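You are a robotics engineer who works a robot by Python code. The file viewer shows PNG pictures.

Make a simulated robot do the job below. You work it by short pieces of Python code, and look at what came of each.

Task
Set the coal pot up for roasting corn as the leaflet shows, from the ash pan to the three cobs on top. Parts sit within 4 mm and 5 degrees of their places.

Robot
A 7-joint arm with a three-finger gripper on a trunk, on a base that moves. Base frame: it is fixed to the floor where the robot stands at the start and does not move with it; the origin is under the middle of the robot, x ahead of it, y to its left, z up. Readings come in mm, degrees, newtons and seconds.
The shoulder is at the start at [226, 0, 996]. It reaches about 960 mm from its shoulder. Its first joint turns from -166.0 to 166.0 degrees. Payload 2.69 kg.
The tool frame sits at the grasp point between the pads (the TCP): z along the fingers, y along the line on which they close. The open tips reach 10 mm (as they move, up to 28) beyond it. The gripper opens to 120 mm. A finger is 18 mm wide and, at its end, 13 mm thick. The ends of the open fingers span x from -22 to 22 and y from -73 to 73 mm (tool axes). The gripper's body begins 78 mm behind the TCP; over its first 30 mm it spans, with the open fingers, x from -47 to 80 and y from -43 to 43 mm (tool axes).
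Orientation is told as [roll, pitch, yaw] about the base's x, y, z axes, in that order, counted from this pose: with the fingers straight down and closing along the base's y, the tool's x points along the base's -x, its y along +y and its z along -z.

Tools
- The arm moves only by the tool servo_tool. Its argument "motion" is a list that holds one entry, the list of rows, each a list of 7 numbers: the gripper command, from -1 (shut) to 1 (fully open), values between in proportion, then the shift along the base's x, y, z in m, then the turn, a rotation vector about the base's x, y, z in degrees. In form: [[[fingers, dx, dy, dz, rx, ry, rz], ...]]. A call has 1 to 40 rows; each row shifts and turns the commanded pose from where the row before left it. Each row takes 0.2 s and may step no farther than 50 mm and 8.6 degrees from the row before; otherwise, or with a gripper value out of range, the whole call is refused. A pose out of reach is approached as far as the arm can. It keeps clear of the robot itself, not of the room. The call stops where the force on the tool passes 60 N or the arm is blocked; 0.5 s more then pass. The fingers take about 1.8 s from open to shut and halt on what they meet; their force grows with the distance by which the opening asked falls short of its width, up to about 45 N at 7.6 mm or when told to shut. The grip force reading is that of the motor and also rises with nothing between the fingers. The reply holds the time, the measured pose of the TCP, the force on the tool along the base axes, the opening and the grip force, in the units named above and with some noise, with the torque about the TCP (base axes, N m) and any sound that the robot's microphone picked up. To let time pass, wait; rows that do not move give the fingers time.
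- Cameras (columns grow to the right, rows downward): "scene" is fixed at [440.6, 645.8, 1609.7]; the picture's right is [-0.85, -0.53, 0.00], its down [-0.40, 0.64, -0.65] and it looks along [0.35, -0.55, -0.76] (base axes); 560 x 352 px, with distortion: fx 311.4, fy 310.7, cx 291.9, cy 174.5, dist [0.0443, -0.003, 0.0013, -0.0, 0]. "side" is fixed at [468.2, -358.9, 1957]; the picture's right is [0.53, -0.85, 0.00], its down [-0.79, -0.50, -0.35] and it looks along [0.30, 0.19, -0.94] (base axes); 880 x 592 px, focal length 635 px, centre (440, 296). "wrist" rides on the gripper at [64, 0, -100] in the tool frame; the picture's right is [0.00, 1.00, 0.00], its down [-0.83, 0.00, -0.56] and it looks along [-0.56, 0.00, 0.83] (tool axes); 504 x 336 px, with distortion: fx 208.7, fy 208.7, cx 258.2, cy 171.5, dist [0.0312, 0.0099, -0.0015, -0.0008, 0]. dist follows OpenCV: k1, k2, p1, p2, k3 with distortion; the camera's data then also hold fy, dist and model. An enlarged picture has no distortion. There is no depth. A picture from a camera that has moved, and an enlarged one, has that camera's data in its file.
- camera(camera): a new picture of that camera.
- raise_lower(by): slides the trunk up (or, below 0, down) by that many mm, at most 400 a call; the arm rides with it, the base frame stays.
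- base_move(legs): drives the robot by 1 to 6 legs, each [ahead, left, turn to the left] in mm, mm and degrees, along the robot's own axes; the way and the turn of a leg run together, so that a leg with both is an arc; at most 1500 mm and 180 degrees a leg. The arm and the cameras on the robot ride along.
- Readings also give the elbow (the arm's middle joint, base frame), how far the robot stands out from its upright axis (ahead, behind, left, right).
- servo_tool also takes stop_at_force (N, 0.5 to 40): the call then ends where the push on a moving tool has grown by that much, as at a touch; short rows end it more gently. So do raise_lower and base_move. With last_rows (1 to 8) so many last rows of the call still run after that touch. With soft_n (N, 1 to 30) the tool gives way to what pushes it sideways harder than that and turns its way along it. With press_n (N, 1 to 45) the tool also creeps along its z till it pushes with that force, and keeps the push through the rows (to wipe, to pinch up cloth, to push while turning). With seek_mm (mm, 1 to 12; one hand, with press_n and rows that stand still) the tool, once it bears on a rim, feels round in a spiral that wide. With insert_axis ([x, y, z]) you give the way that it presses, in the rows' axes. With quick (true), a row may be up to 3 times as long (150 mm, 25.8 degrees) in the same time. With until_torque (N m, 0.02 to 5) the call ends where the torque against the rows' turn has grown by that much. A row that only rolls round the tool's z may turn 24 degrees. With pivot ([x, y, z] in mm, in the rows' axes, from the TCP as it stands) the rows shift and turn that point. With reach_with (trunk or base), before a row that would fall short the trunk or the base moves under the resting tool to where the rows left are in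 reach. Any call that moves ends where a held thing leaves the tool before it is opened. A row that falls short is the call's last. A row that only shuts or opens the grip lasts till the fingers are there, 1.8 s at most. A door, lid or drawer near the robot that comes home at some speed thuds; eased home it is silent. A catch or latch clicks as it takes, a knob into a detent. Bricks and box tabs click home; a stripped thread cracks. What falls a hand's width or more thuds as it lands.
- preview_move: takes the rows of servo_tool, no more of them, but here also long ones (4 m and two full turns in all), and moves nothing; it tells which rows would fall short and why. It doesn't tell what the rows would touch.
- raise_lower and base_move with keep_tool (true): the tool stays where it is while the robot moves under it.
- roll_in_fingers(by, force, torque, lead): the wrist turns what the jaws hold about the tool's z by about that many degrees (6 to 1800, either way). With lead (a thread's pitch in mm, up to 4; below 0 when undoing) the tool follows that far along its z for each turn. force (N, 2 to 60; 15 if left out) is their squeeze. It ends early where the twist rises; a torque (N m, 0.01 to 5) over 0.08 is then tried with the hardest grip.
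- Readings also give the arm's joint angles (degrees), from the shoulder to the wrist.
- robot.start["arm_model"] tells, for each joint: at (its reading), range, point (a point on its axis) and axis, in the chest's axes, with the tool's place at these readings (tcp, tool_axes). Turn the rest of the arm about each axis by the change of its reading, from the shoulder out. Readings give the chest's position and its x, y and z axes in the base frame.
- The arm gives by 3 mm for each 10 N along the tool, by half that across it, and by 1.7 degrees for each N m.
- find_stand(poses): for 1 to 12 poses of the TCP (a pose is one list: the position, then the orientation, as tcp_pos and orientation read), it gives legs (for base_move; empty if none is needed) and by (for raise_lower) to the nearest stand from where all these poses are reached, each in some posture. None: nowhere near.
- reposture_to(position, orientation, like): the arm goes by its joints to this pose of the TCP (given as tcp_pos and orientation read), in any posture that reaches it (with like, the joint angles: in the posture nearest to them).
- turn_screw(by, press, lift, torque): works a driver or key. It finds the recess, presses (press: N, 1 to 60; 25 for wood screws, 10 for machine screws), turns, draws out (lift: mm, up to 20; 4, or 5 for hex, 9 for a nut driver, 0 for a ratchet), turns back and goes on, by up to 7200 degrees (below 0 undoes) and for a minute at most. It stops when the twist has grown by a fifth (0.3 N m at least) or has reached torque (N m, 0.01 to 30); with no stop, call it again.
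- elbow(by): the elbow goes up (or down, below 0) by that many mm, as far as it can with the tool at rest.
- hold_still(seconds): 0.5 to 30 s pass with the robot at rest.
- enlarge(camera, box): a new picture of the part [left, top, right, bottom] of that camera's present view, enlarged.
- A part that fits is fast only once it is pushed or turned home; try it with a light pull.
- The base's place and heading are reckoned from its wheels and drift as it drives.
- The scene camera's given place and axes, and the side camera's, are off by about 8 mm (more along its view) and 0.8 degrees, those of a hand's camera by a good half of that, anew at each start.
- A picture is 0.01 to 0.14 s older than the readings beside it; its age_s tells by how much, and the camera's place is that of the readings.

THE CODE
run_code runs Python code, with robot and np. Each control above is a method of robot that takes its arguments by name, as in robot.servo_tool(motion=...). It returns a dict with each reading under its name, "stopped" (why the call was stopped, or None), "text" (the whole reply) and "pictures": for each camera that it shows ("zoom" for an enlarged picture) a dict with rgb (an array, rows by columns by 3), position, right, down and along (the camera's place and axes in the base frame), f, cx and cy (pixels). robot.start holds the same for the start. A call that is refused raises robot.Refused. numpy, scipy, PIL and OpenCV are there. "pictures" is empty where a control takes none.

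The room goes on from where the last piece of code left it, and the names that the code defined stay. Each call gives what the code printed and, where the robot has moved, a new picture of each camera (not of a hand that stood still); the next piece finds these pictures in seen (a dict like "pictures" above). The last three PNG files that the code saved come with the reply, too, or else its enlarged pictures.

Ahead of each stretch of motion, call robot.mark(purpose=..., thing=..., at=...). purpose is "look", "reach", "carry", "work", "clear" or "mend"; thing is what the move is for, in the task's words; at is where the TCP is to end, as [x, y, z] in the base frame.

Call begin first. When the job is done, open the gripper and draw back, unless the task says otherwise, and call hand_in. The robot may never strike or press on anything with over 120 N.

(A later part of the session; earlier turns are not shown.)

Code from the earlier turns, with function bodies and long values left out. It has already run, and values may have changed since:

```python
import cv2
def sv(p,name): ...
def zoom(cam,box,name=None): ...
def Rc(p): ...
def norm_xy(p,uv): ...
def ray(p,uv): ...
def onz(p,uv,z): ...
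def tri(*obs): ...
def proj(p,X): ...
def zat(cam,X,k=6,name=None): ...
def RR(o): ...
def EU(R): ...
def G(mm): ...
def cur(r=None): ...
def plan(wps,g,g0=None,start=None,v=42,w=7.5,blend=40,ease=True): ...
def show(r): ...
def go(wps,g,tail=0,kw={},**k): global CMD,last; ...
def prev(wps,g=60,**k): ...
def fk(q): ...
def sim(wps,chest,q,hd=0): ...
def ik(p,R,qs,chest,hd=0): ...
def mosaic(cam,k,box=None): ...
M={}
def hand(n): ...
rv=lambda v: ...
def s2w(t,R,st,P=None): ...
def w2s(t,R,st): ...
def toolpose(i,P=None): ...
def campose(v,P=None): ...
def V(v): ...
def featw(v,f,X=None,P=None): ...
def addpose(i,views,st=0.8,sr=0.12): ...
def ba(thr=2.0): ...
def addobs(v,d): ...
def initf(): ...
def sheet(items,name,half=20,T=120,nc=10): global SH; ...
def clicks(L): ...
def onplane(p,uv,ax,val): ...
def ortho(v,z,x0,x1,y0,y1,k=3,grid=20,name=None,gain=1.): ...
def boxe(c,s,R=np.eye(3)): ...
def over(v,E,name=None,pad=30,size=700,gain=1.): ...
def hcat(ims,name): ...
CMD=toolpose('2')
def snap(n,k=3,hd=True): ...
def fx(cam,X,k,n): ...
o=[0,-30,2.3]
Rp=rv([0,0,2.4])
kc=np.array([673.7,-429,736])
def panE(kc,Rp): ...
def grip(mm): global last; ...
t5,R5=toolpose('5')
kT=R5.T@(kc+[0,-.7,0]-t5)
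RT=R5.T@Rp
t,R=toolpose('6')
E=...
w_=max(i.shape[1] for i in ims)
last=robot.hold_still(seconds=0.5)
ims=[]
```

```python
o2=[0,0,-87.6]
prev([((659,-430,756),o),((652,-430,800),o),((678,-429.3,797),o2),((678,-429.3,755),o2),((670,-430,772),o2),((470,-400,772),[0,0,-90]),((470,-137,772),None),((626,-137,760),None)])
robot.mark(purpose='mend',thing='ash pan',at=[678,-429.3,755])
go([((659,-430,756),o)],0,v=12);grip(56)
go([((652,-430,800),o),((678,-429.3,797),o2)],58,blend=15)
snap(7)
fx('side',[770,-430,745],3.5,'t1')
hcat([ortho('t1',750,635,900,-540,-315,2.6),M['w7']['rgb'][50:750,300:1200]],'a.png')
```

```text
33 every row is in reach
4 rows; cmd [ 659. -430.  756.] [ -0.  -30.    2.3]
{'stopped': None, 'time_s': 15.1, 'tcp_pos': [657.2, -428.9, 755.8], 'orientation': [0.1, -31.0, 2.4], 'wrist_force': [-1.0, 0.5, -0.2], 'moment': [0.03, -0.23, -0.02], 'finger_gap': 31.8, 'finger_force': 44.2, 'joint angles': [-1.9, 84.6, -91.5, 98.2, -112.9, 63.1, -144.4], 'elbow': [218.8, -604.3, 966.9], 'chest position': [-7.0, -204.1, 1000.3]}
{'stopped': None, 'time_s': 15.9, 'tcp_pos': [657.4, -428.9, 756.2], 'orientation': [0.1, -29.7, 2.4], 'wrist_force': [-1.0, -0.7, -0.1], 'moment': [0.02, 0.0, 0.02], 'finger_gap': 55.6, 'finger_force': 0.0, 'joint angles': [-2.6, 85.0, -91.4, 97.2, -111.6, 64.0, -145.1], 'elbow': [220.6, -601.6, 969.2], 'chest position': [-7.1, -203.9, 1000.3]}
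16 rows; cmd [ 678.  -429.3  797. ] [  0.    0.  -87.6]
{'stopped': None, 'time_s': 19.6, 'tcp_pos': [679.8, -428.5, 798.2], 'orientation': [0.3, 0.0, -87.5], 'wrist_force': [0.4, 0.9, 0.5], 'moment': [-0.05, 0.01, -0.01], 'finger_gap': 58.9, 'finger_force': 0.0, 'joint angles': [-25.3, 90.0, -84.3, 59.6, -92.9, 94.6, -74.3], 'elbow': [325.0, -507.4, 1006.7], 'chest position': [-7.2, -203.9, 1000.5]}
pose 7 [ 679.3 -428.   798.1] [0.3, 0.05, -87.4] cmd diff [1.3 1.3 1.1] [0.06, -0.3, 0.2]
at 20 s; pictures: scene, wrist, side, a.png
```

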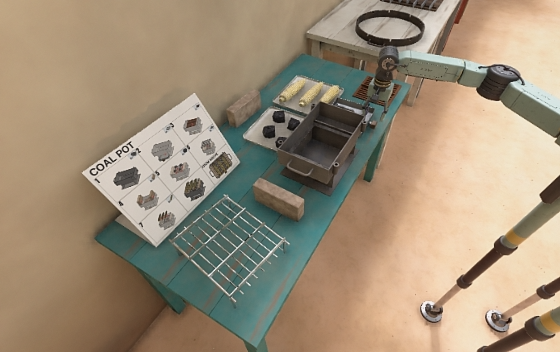

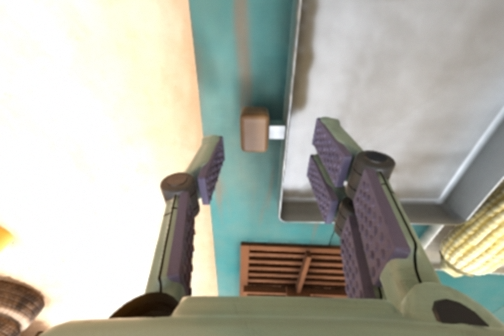

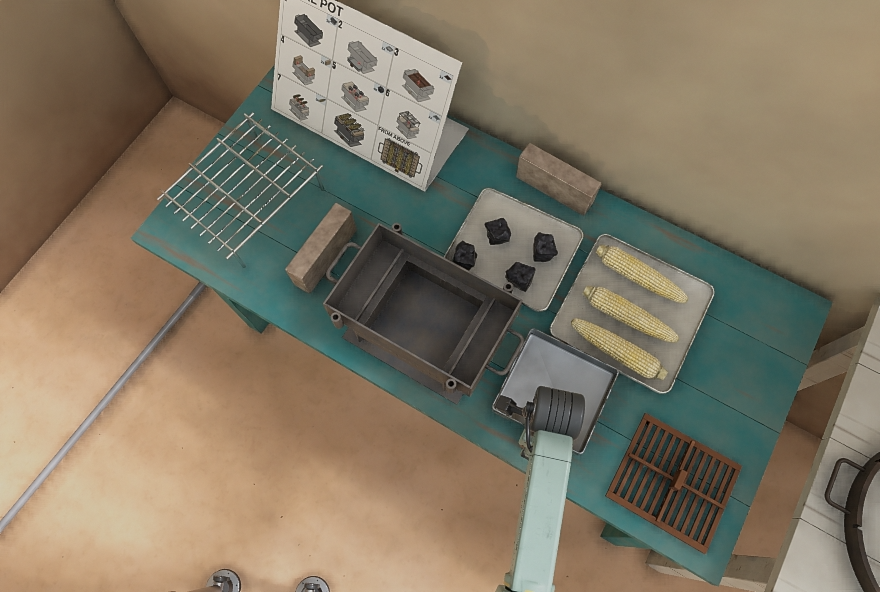

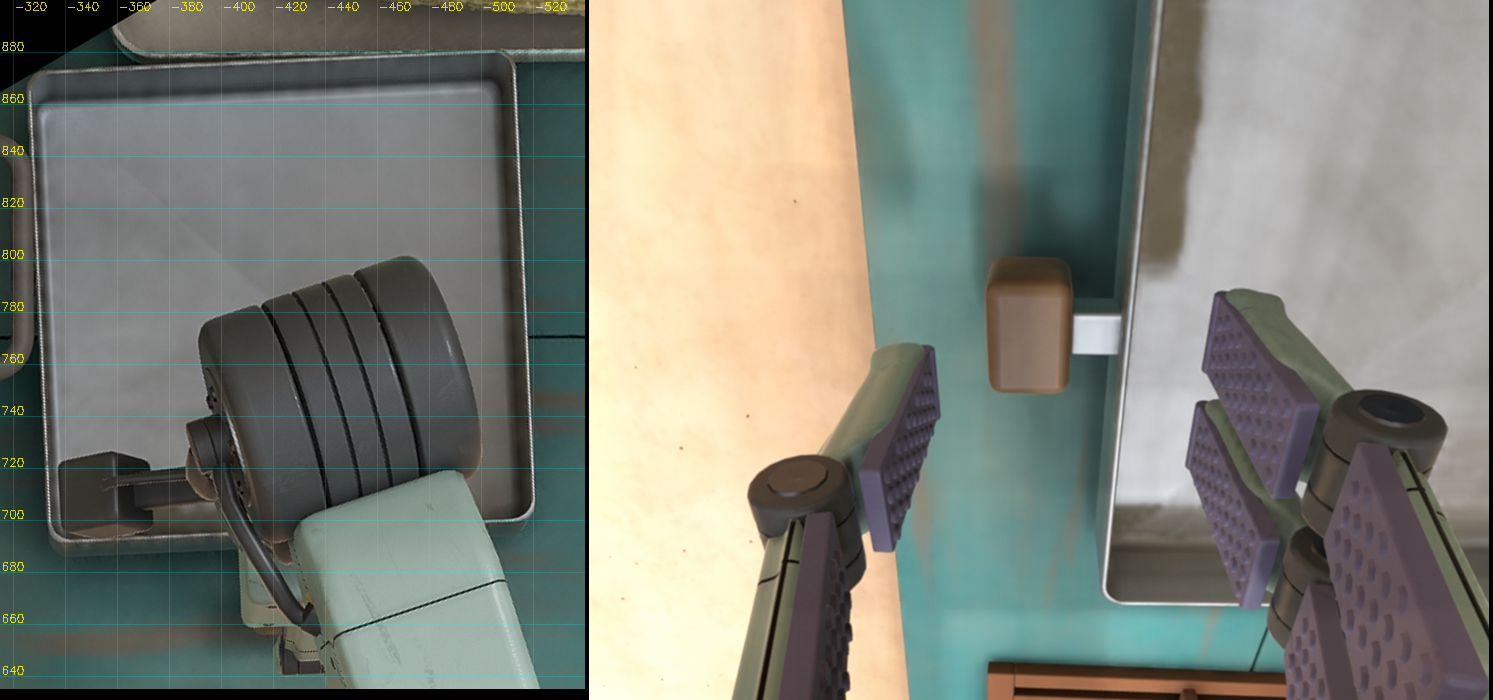

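```python
print(onz(V('w7'),(1028-589+300,336+50),749),onz(V('w7'),(1126-589+300,336+50),750))
o2=[0,0,-87.7]
go([((677.3,-428,754.5),o2)],52,v=25);grip(0);tg,Rg=cur();cg=CMD
robot.mark(purpose='carry',thing='ash pan',at=[455,-136.8,770])
go([((668,-428,776),o2)],0,v=14)
snap(8)
kc=np.array([669.5,-427.8,736]);kT=cg[1].T@(kc-cg[0]-[.5,.7,.5]);RT=cg[1].T@rv([0,0,2.3])
t,R=toolpose('8');E=panE(t+R@kT,R@RT)
fx('scene',[770,-430,765],6,'t2')
hcat([over('w8',E,size=900),over('t2',E,size=500)],'a.png')
```

```text
[ 669.9 -426.6  749. ] [ 694.5 -424.8  750. ]
4 rows; cmd [ 677.3 -428.   754.5] [  0.    0.  -87.7]
{'stopped': None, 'time_s': 20.9, 'tcp_pos': [677.1, -427.6, 753.9], 'orientation': [0.3, -0.1, -87.5], 'wrist_force': [0.0, 0.7, 0.1], 'moment': [0.03, 0.01, -0.02], 'finger_gap': 51.6, 'finger_force': 0.1, 'joint angles': [-24.9, 86.1, -85.1, 60.4, -95.9, 92.1, -74.0], 'elbow': [323.0, -510.0, 977.5], 'chest position': [-7.1, -203.9, 999.8]}
{'stopped': None, 'time_s': 21.8, 'tcp_pos': [677.0, -427.6, 753.8], 'orientation': [0.3, -0.1, -87.5], 'wrist_force': [0.6, 0.0, 0.1], 'moment': [0.11, 0.27, 0.0], 'finger_gap': 37.9, 'finger_force': 40.3, 'joint angles': [-24.9, 86.1, -85.1, 60.4, -95.9, 92.0, -74.0], 'elbow': [323.0, -510.0, 977.5], 'chest position': [-7.1, -203.9, 999.8]}
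4 rows; cmd [ 668. -428.  776.] [  0.    0.  -87.7]
{'stopped': None, 'time_s': 23.1, 'tcp_pos': [667.7, -427.4, 776.2], 'orientation': [-0.1, 0.1, -87.3], 'wrist_force': [0.4, 0.6, -3.7], 'moment': [0.04, 0.38, 0.03], 'finger_gap': 37.9, 'finger_force': 44.2, 'joint angles': [-23.1, 87.6, -84.3, 63.8, -94.6, 94.1, -72.4], 'elbow': [319.0, -515.4, 990.1], 'chest position': [-7.9, -205.2, 1000.4]}
pose 8 [ 667.1 -426.9  775.8] [-0.07, 0.2, -87.21] cmd diff [-0.9  1.1 -0.2] [0.19, 0.08, 0.49]
at 23 s; pictures: scene, wrist, side, a.png
```

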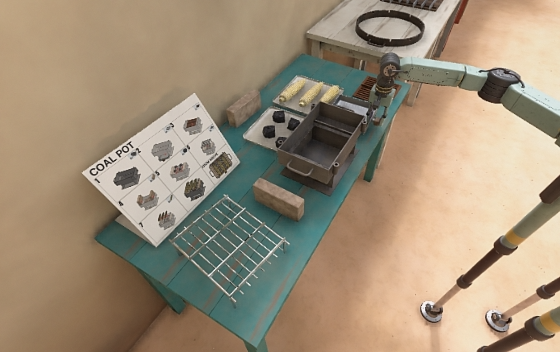

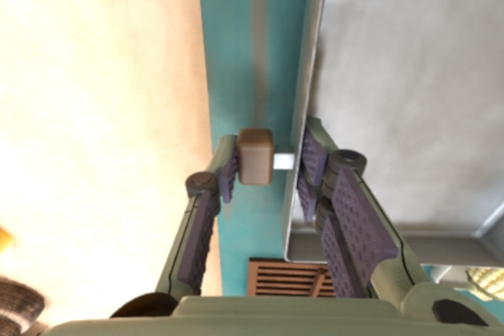

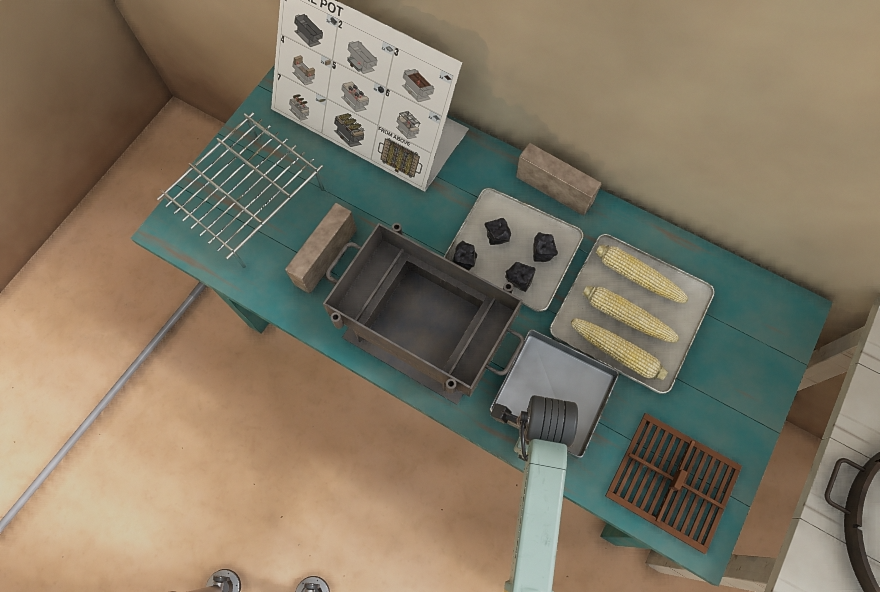

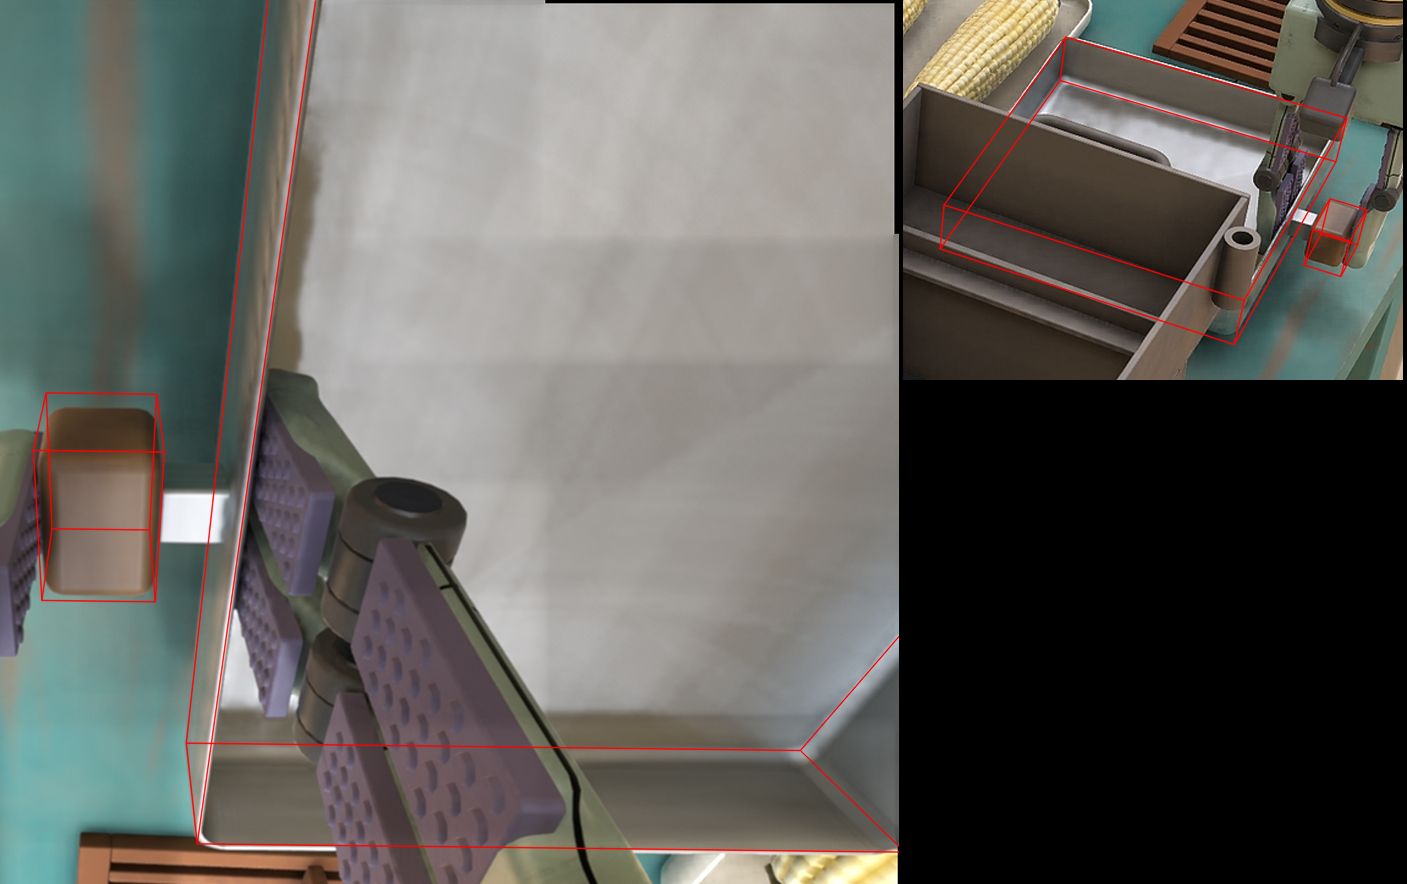

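```python
o2=[0,0,-90.1]
robot.mark(purpose='carry',thing='ash pan',at=[625,-137,758])
go([((458,-415,772),o2),((462,-137.3,767),o2)],0,v=36,blend=80)
snap(9)
t,R=toolpose('9');E=panE(t+R@kT,R@RT)
fx('side',[660,-137,765],3.5,'t1');fx('scene',[620,-137,765],5,'t2')
hcat([ortho('t1',762.5,440,720,-280,10,2.6),over('t2',E,size=700)],'a.png');over('w9',E,'b.png',size=900,pad=200)
```

```text
16 rows; cmd [ 462.  -137.3  767. ] [  0.    0.  -90.1]
{'stopped': None, 'time_s': 26.7, 'tcp_pos': [461.1, -137.0, 769.6], 'orientation': [0.1, 0.2, -90.0], 'wrist_force': [-0.3, -0.3, -3.3], 'moment': [0.0, 0.42, 0.0], 'finger_gap': 37.9, 'finger_force': 45.1, 'joint angles': [-30.8, 84.0, -85.4, 112.7, -93.8, 96.3, -13.6], 'elbow': [343.4, -476.7, 965.0], 'chest position': [-8.0, -205.1, 1000.9]}
pose 9 [ 461.7 -136.8  769.5] [0.1, 0.2, -89.81] cmd diff [-0.3  0.5  2.5] [0.2, -0.1, 0.29]
at 27 s; pictures: scene, wrist, side, a.png, b.png
```

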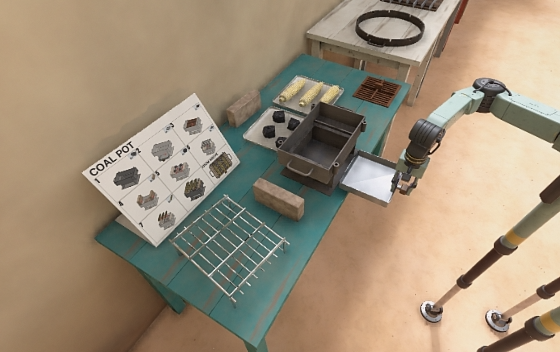

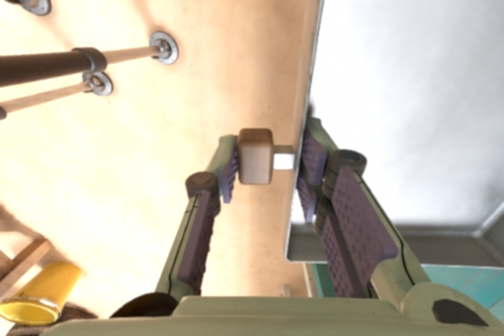

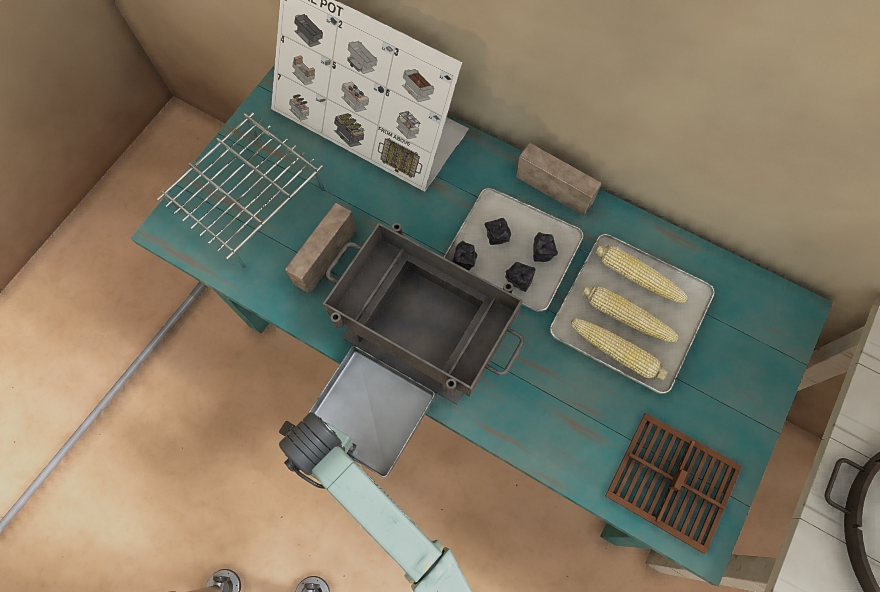

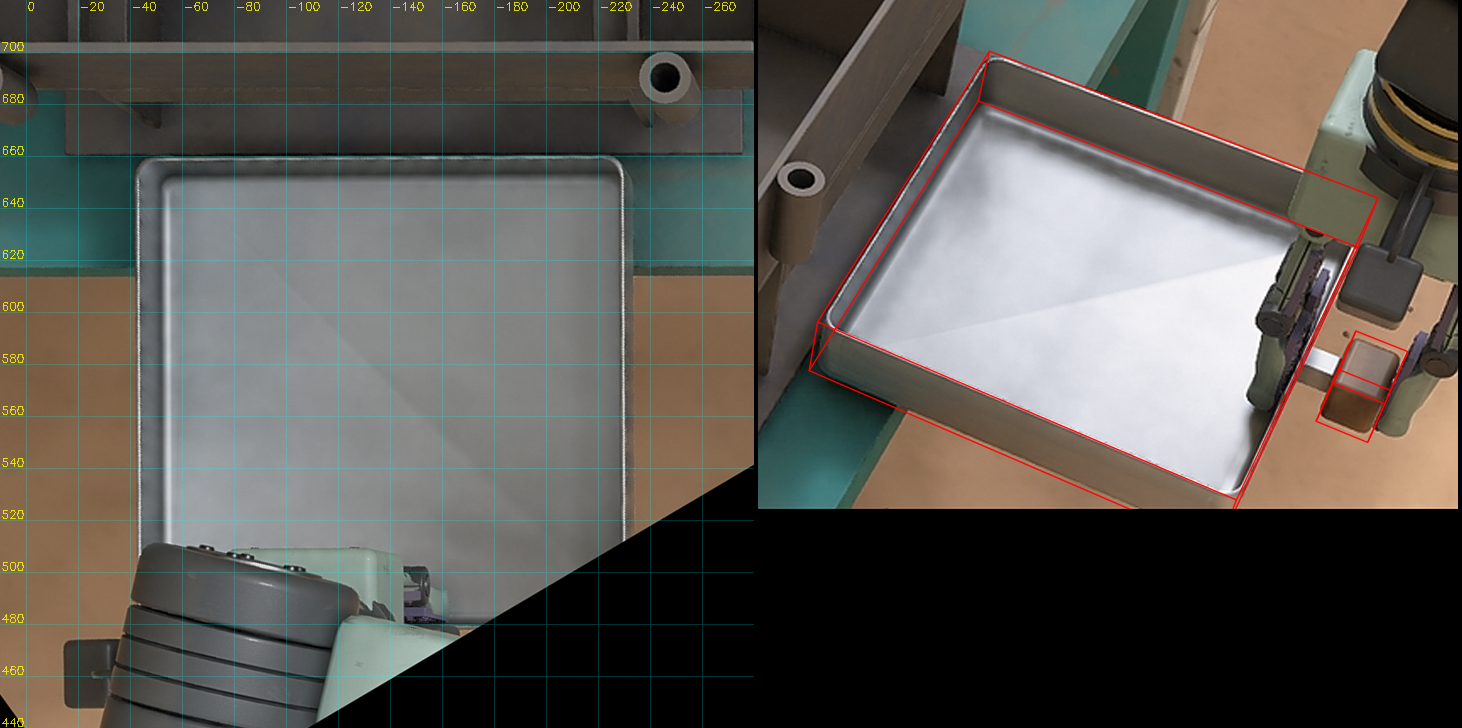

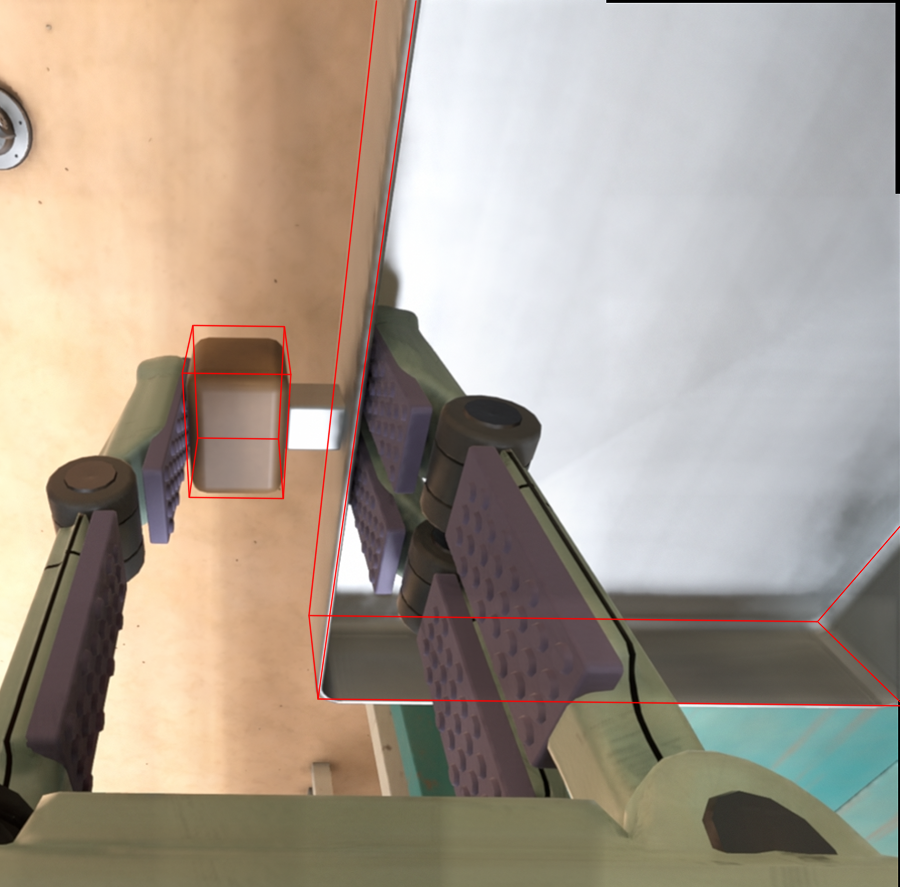

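```python
go([((520,-137.6,763),o2),((623,-137.4,760),o2),((624,-137.4,757),o2)],0,v=20,blend=20)
snap(10)
t,R=toolpose('10');E=panE(t+R@kT,R@RT)
fx('side',[720,-137,765],3.5,'t1');fx('scene',[700,-137,790],5,'t2')
hcat([over('t1',E,size=700),over('t2',E,size=700,pad=100)],'a.png')
```

```text
11 rows; cmd [ 624.  -137.4  757. ] [  0.    0.  -90.1]
{'stopped': None, 'time_s': 29.4, 'tcp_pos': [624.0, -136.7, 759.0], 'orientation': [0.4, 0.1, -89.7], 'wrist_force': [-0.6, -0.7, -3.0], 'moment': [-0.04, 0.41, -0.01], 'finger_gap': 37.9, 'finger_force': 45.3, 'joint angles': [-43.9, 86.2, -86.1, 75.8, -94.8, 92.6, -37.3], 'elbow': [377.4, -403.0, 978.0], 'chest position': [-8.0, -205.1, 1000.9]}
pose 10 [ 624.  -136.5  758.5] [0.29, 0.13, -89.62] cmd diff [-0.   0.9  1.5] [0.13, -0.29, 0.48]
at 29 s; pictures: scene, wrist, side, a.png
```

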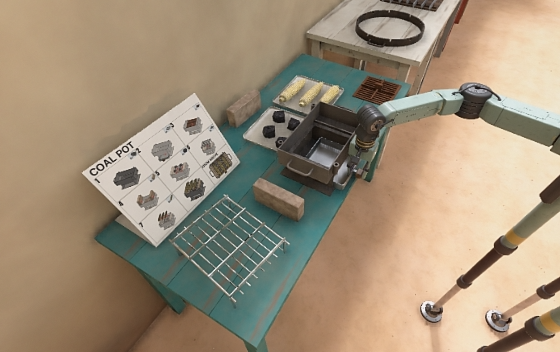

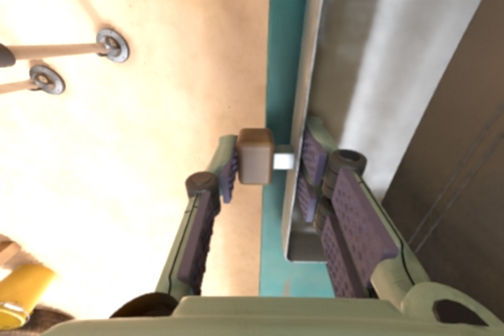

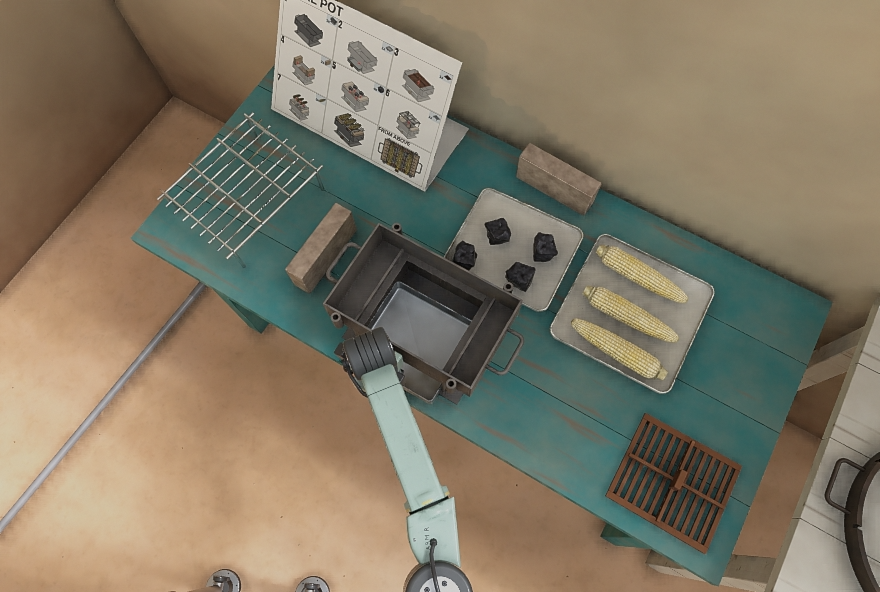

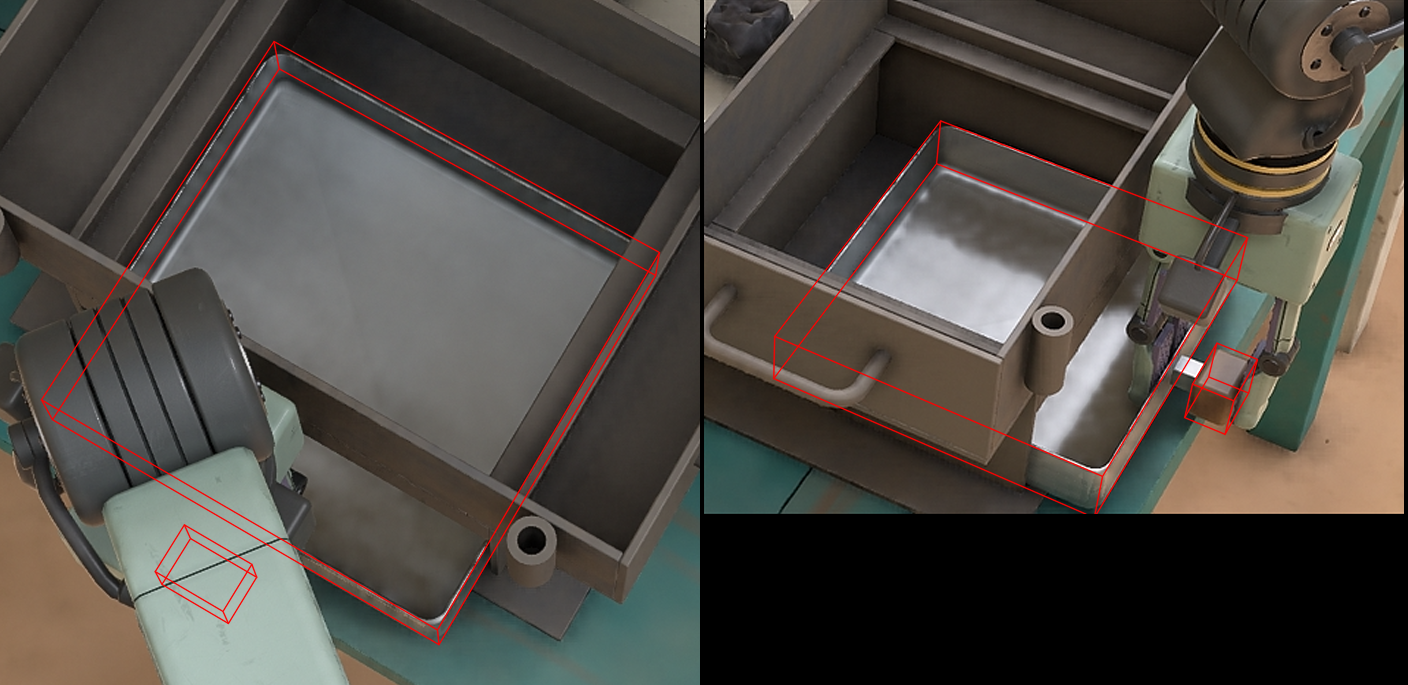

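```python
go([((624,-137.4,755.5),o2)],0);grip(48)
robot.mark(purpose='work',thing='ash pan',at=[608,-137.4,759])
go([((623,-137.4,794),o2),((556,-137.4,794),o2),((556,-137.4,759),o2),((601,-137.4,759),o2)],48,v=22,blend=14)
fx('side',[760,-137,765],3.5,'t1');ortho('t1',753,620,890,-280,10,2.6,name='a.png',gain=1.3)
```

```text
1 rows; cmd [ 624.  -137.4  755.5] [  0.    0.  -90.1]
{'stopped': None, 'time_s': 29.7, 'tcp_pos': [624.0, -136.6, 758.9], 'orientation': [0.2, 0.1, -89.9], 'wrist_force': [-0.6, 0.0, -0.4], 'moment': [-0.21, 0.24, 0.0], 'finger_gap': 37.9, 'finger_force': 44.6, 'joint angles': [-43.9, 86.2, -86.1, 75.8, -94.9, 92.5, -37.3], 'elbow': [377.4, -403.0, 978.0], 'chest position': [-8.1, -205.1, 1000.9]}
{'stopped': None, 'time_s': 30.9, 'tcp_pos': [624.5, -136.3, 756.9], 'orientation': [0.4, 0.1, -89.9], 'wrist_force': [-0.3, 0.0, 0.2], 'moment': [0.0, -0.02, 0.02], 'finger_gap': 47.5, 'finger_force': 0.1, 'joint angles': [-43.8, 86.0, -86.3, 75.9, -95.1, 92.3, -37.2], 'elbow': [376.3, -402.2, 979.7], 'chest position': [-8.2, -205.1, 1000.9]}
11 rows; cmd [ 601.  -137.4  759. ] [  0.    0.  -90.1]
{'stopped': None, 'time_s': 33.5, 'tcp_pos': [601.5, -134.9, 761.0], 'orientation': [0.5, 0.1, -89.8], 'wrist_force': [-2.4, 0.2, 2.6], 'moment': [0.02, -0.09, -0.04], 'finger_gap': 47.4, 'finger_force': 0.1, 'joint angles': [-41.3, 85.9, -86.0, 82.3, -94.9, 93.1, -33.3], 'elbow': [372.4, -417.4, 981.1], 'chest position': [-9.1, -204.1, 1000.7]}
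at 34 s; pictures: scene, wrist, side, a.png
```

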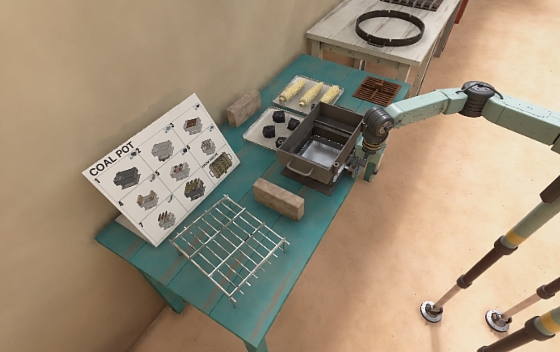

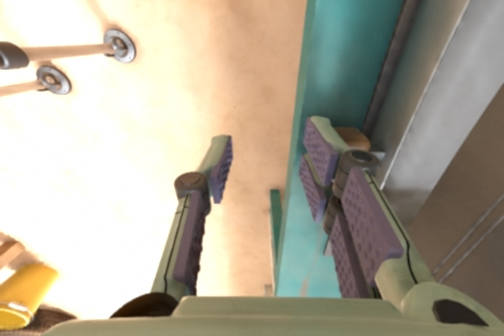

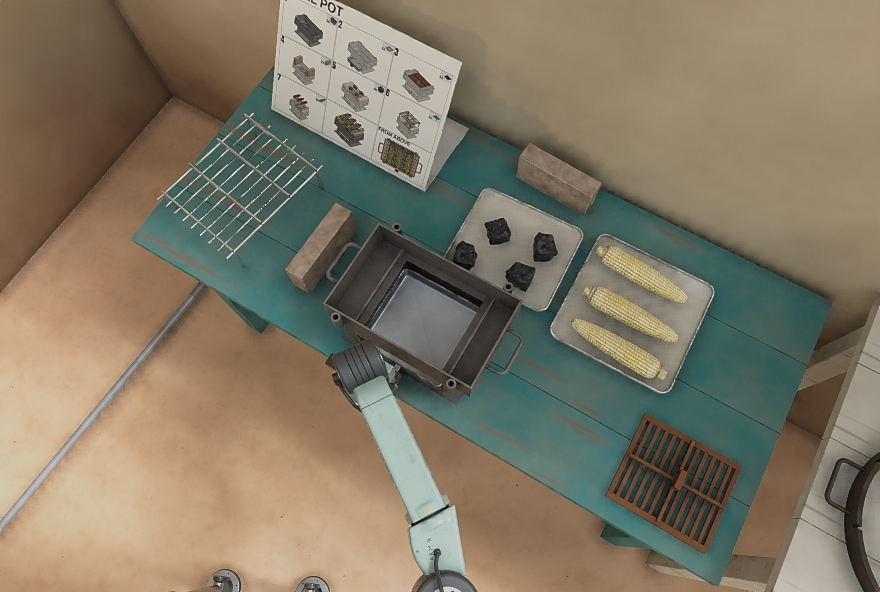

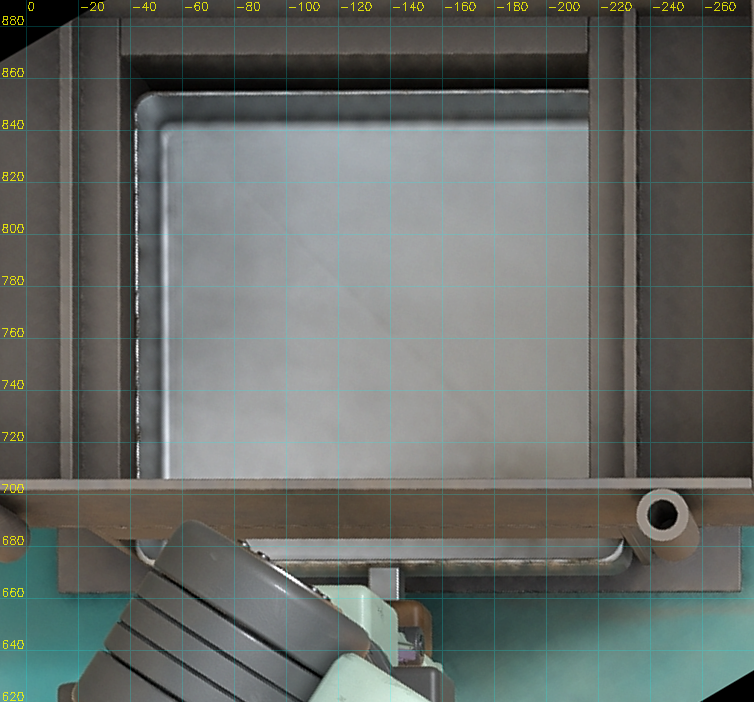

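```python
go([((611.5,-137.4,759.5),o2)],48,v=2,ease=False,kw=dict(stop_at_force=4))
fx('side',[760,-137,765],3.5,'t1');ortho('t1',753,620,890,-280,10,2.6,name='a.png',gain=1.3)
```

```text
6 rows; cmd [ 604.3 -135.5  761.7] [  0.6   0.1 -89.9]
{'stopped': "stopped in row 4: the force on the tool changed by as much as was asked; the commanded pose now lies on the row's line, as far along as the tool got", 'time_s': 34.8, 'tcp_pos': [604.3, -135.5, 761.7], 'orientation': [0.6, 0.1, -89.9], 'wrist_force': [-1.5, 0.4, 1.6], 'moment': [-0.02, -0.08, -0.01], 'finger_gap': 47.4, 'finger_force': 0.1, 'joint angles': [-41.7, 86.0, -86.0, 81.2, -95.0, 92.9, -34.0], 'elbow': [371.4, -416.0, 978.7], 'chest position': [-8.9, -204.1, 1000.7]}
at 35 s; pictures: scene, wrist, side, a.png
```

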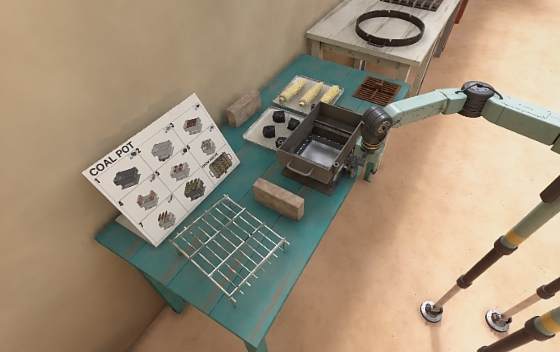

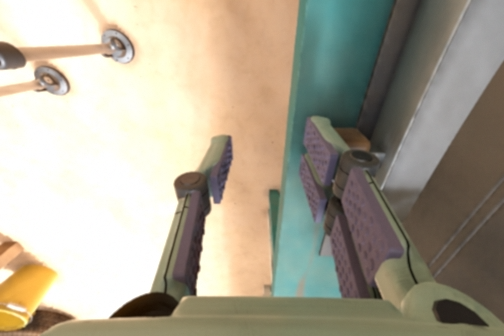

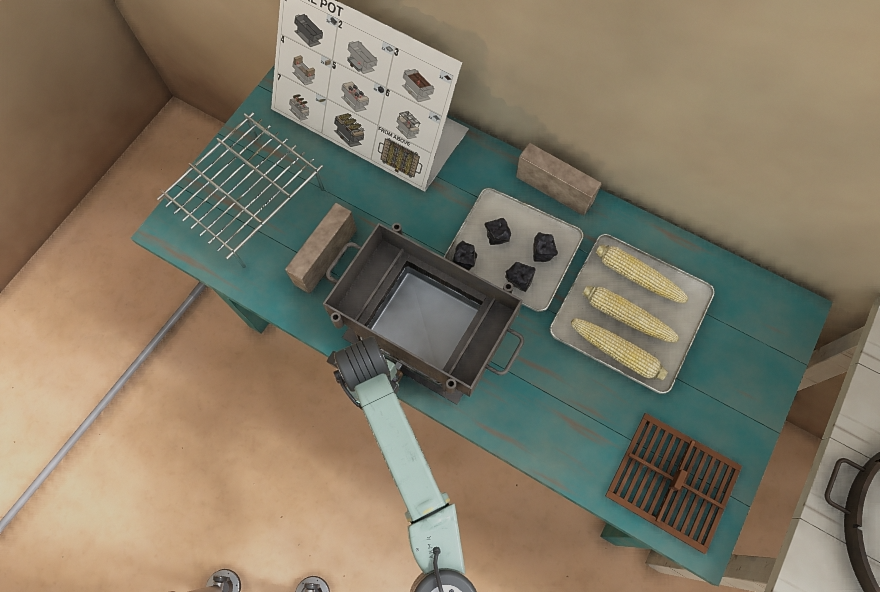

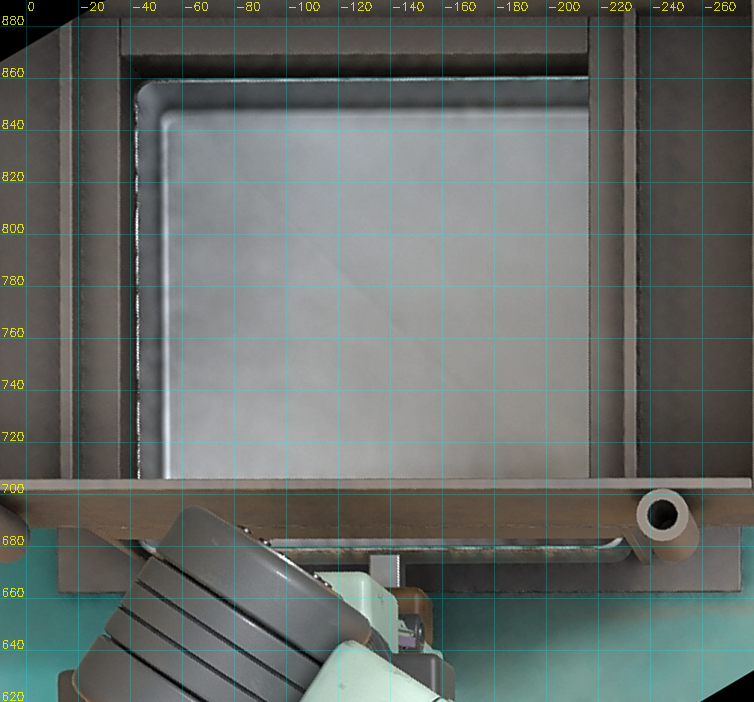

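```python
hcat([ortho('scene1',720.4,780,900,-260,-120,4,grid=10,gain=2),ortho('side1',720.4,780,900,-160,-20,4,grid=10,gain=2)],'a.png')
```

```text
at 35 s; pictures: a.png
```

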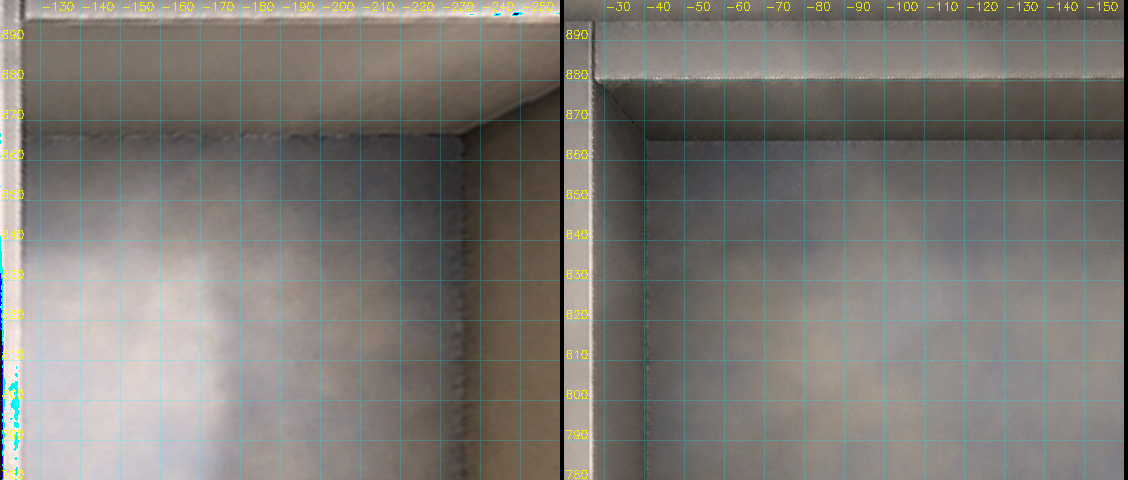

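```python
go([(CMD[0]+[5,0,0],None)],48,v=1.7,ease=False,kw=dict(stop_at_force=9))
fx('side',[760,-137,765],3.5,'t1');ortho('t1',753,620,890,-280,10,2.6,name='a.png',gain=1.3)
```

```text
3 rows; cmd [ 609.3 -135.5  761.7] [  0.6   0.1 -89.9]
{'stopped': None, 'time_s': 35.7, 'tcp_pos': [607.9, -135.3, 762.1], 'orientation': [0.5, 0.0, -89.6], 'wrist_force': [-5.6, 0.0, 4.6], 'moment': [-0.04, -0.13, 0.0], 'finger_gap': 46.9, 'finger_force': 0.0, 'joint angles': [-42.2, 86.1, -86.0, 80.2, -95.0, 92.8, -34.7], 'elbow': [374.7, -411.1, 980.8], 'chest position': [-9.3, -204.1, 1000.7]}
at 36 s; pictures: scene, wrist, side, a.png
```

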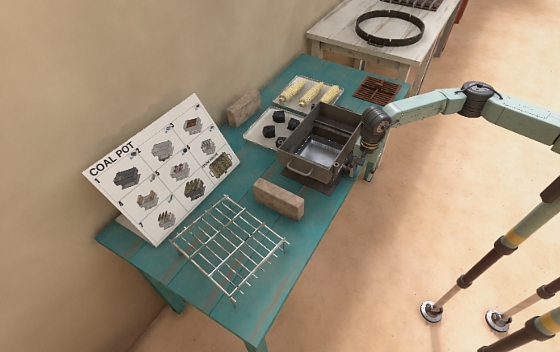

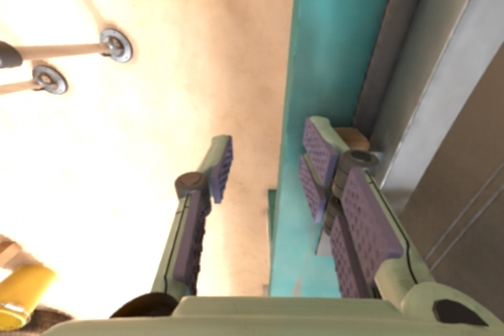

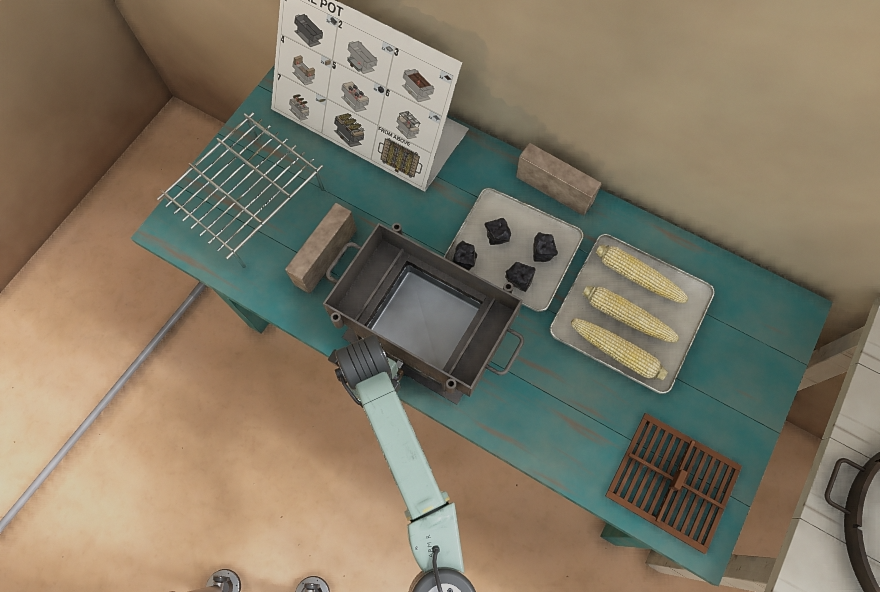

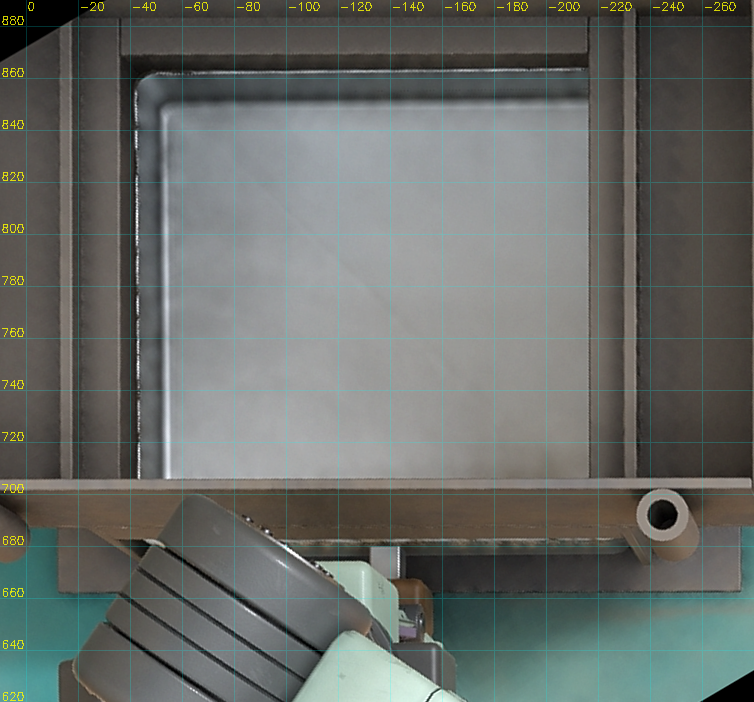

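```python
hcat([ortho('side1',797,690,900,90,200,3),ortho('scene1',797,690,900,90,200,3),np.vstack([ortho('side1',797,1140,1245,-330,-110,3),ortho('scene1',797,1140,1245,-330,-110,3)])],'a.png')
hcat([ortho('side1',790,660,990,205,495,2.4),ortho('scene1',790,660,990,205,495,2.4)],'b.png')
hcat([ortho('side1',760,715,790,-730,-655,5,grid=10),ortho('scene1',760,715,790,-730,-655,5,grid=10),ortho('w2',760,715,790,-730,-655,5,grid=10)],'c.png')
```

```text
at 36 s; pictures: a.png, b.png, c.png
```

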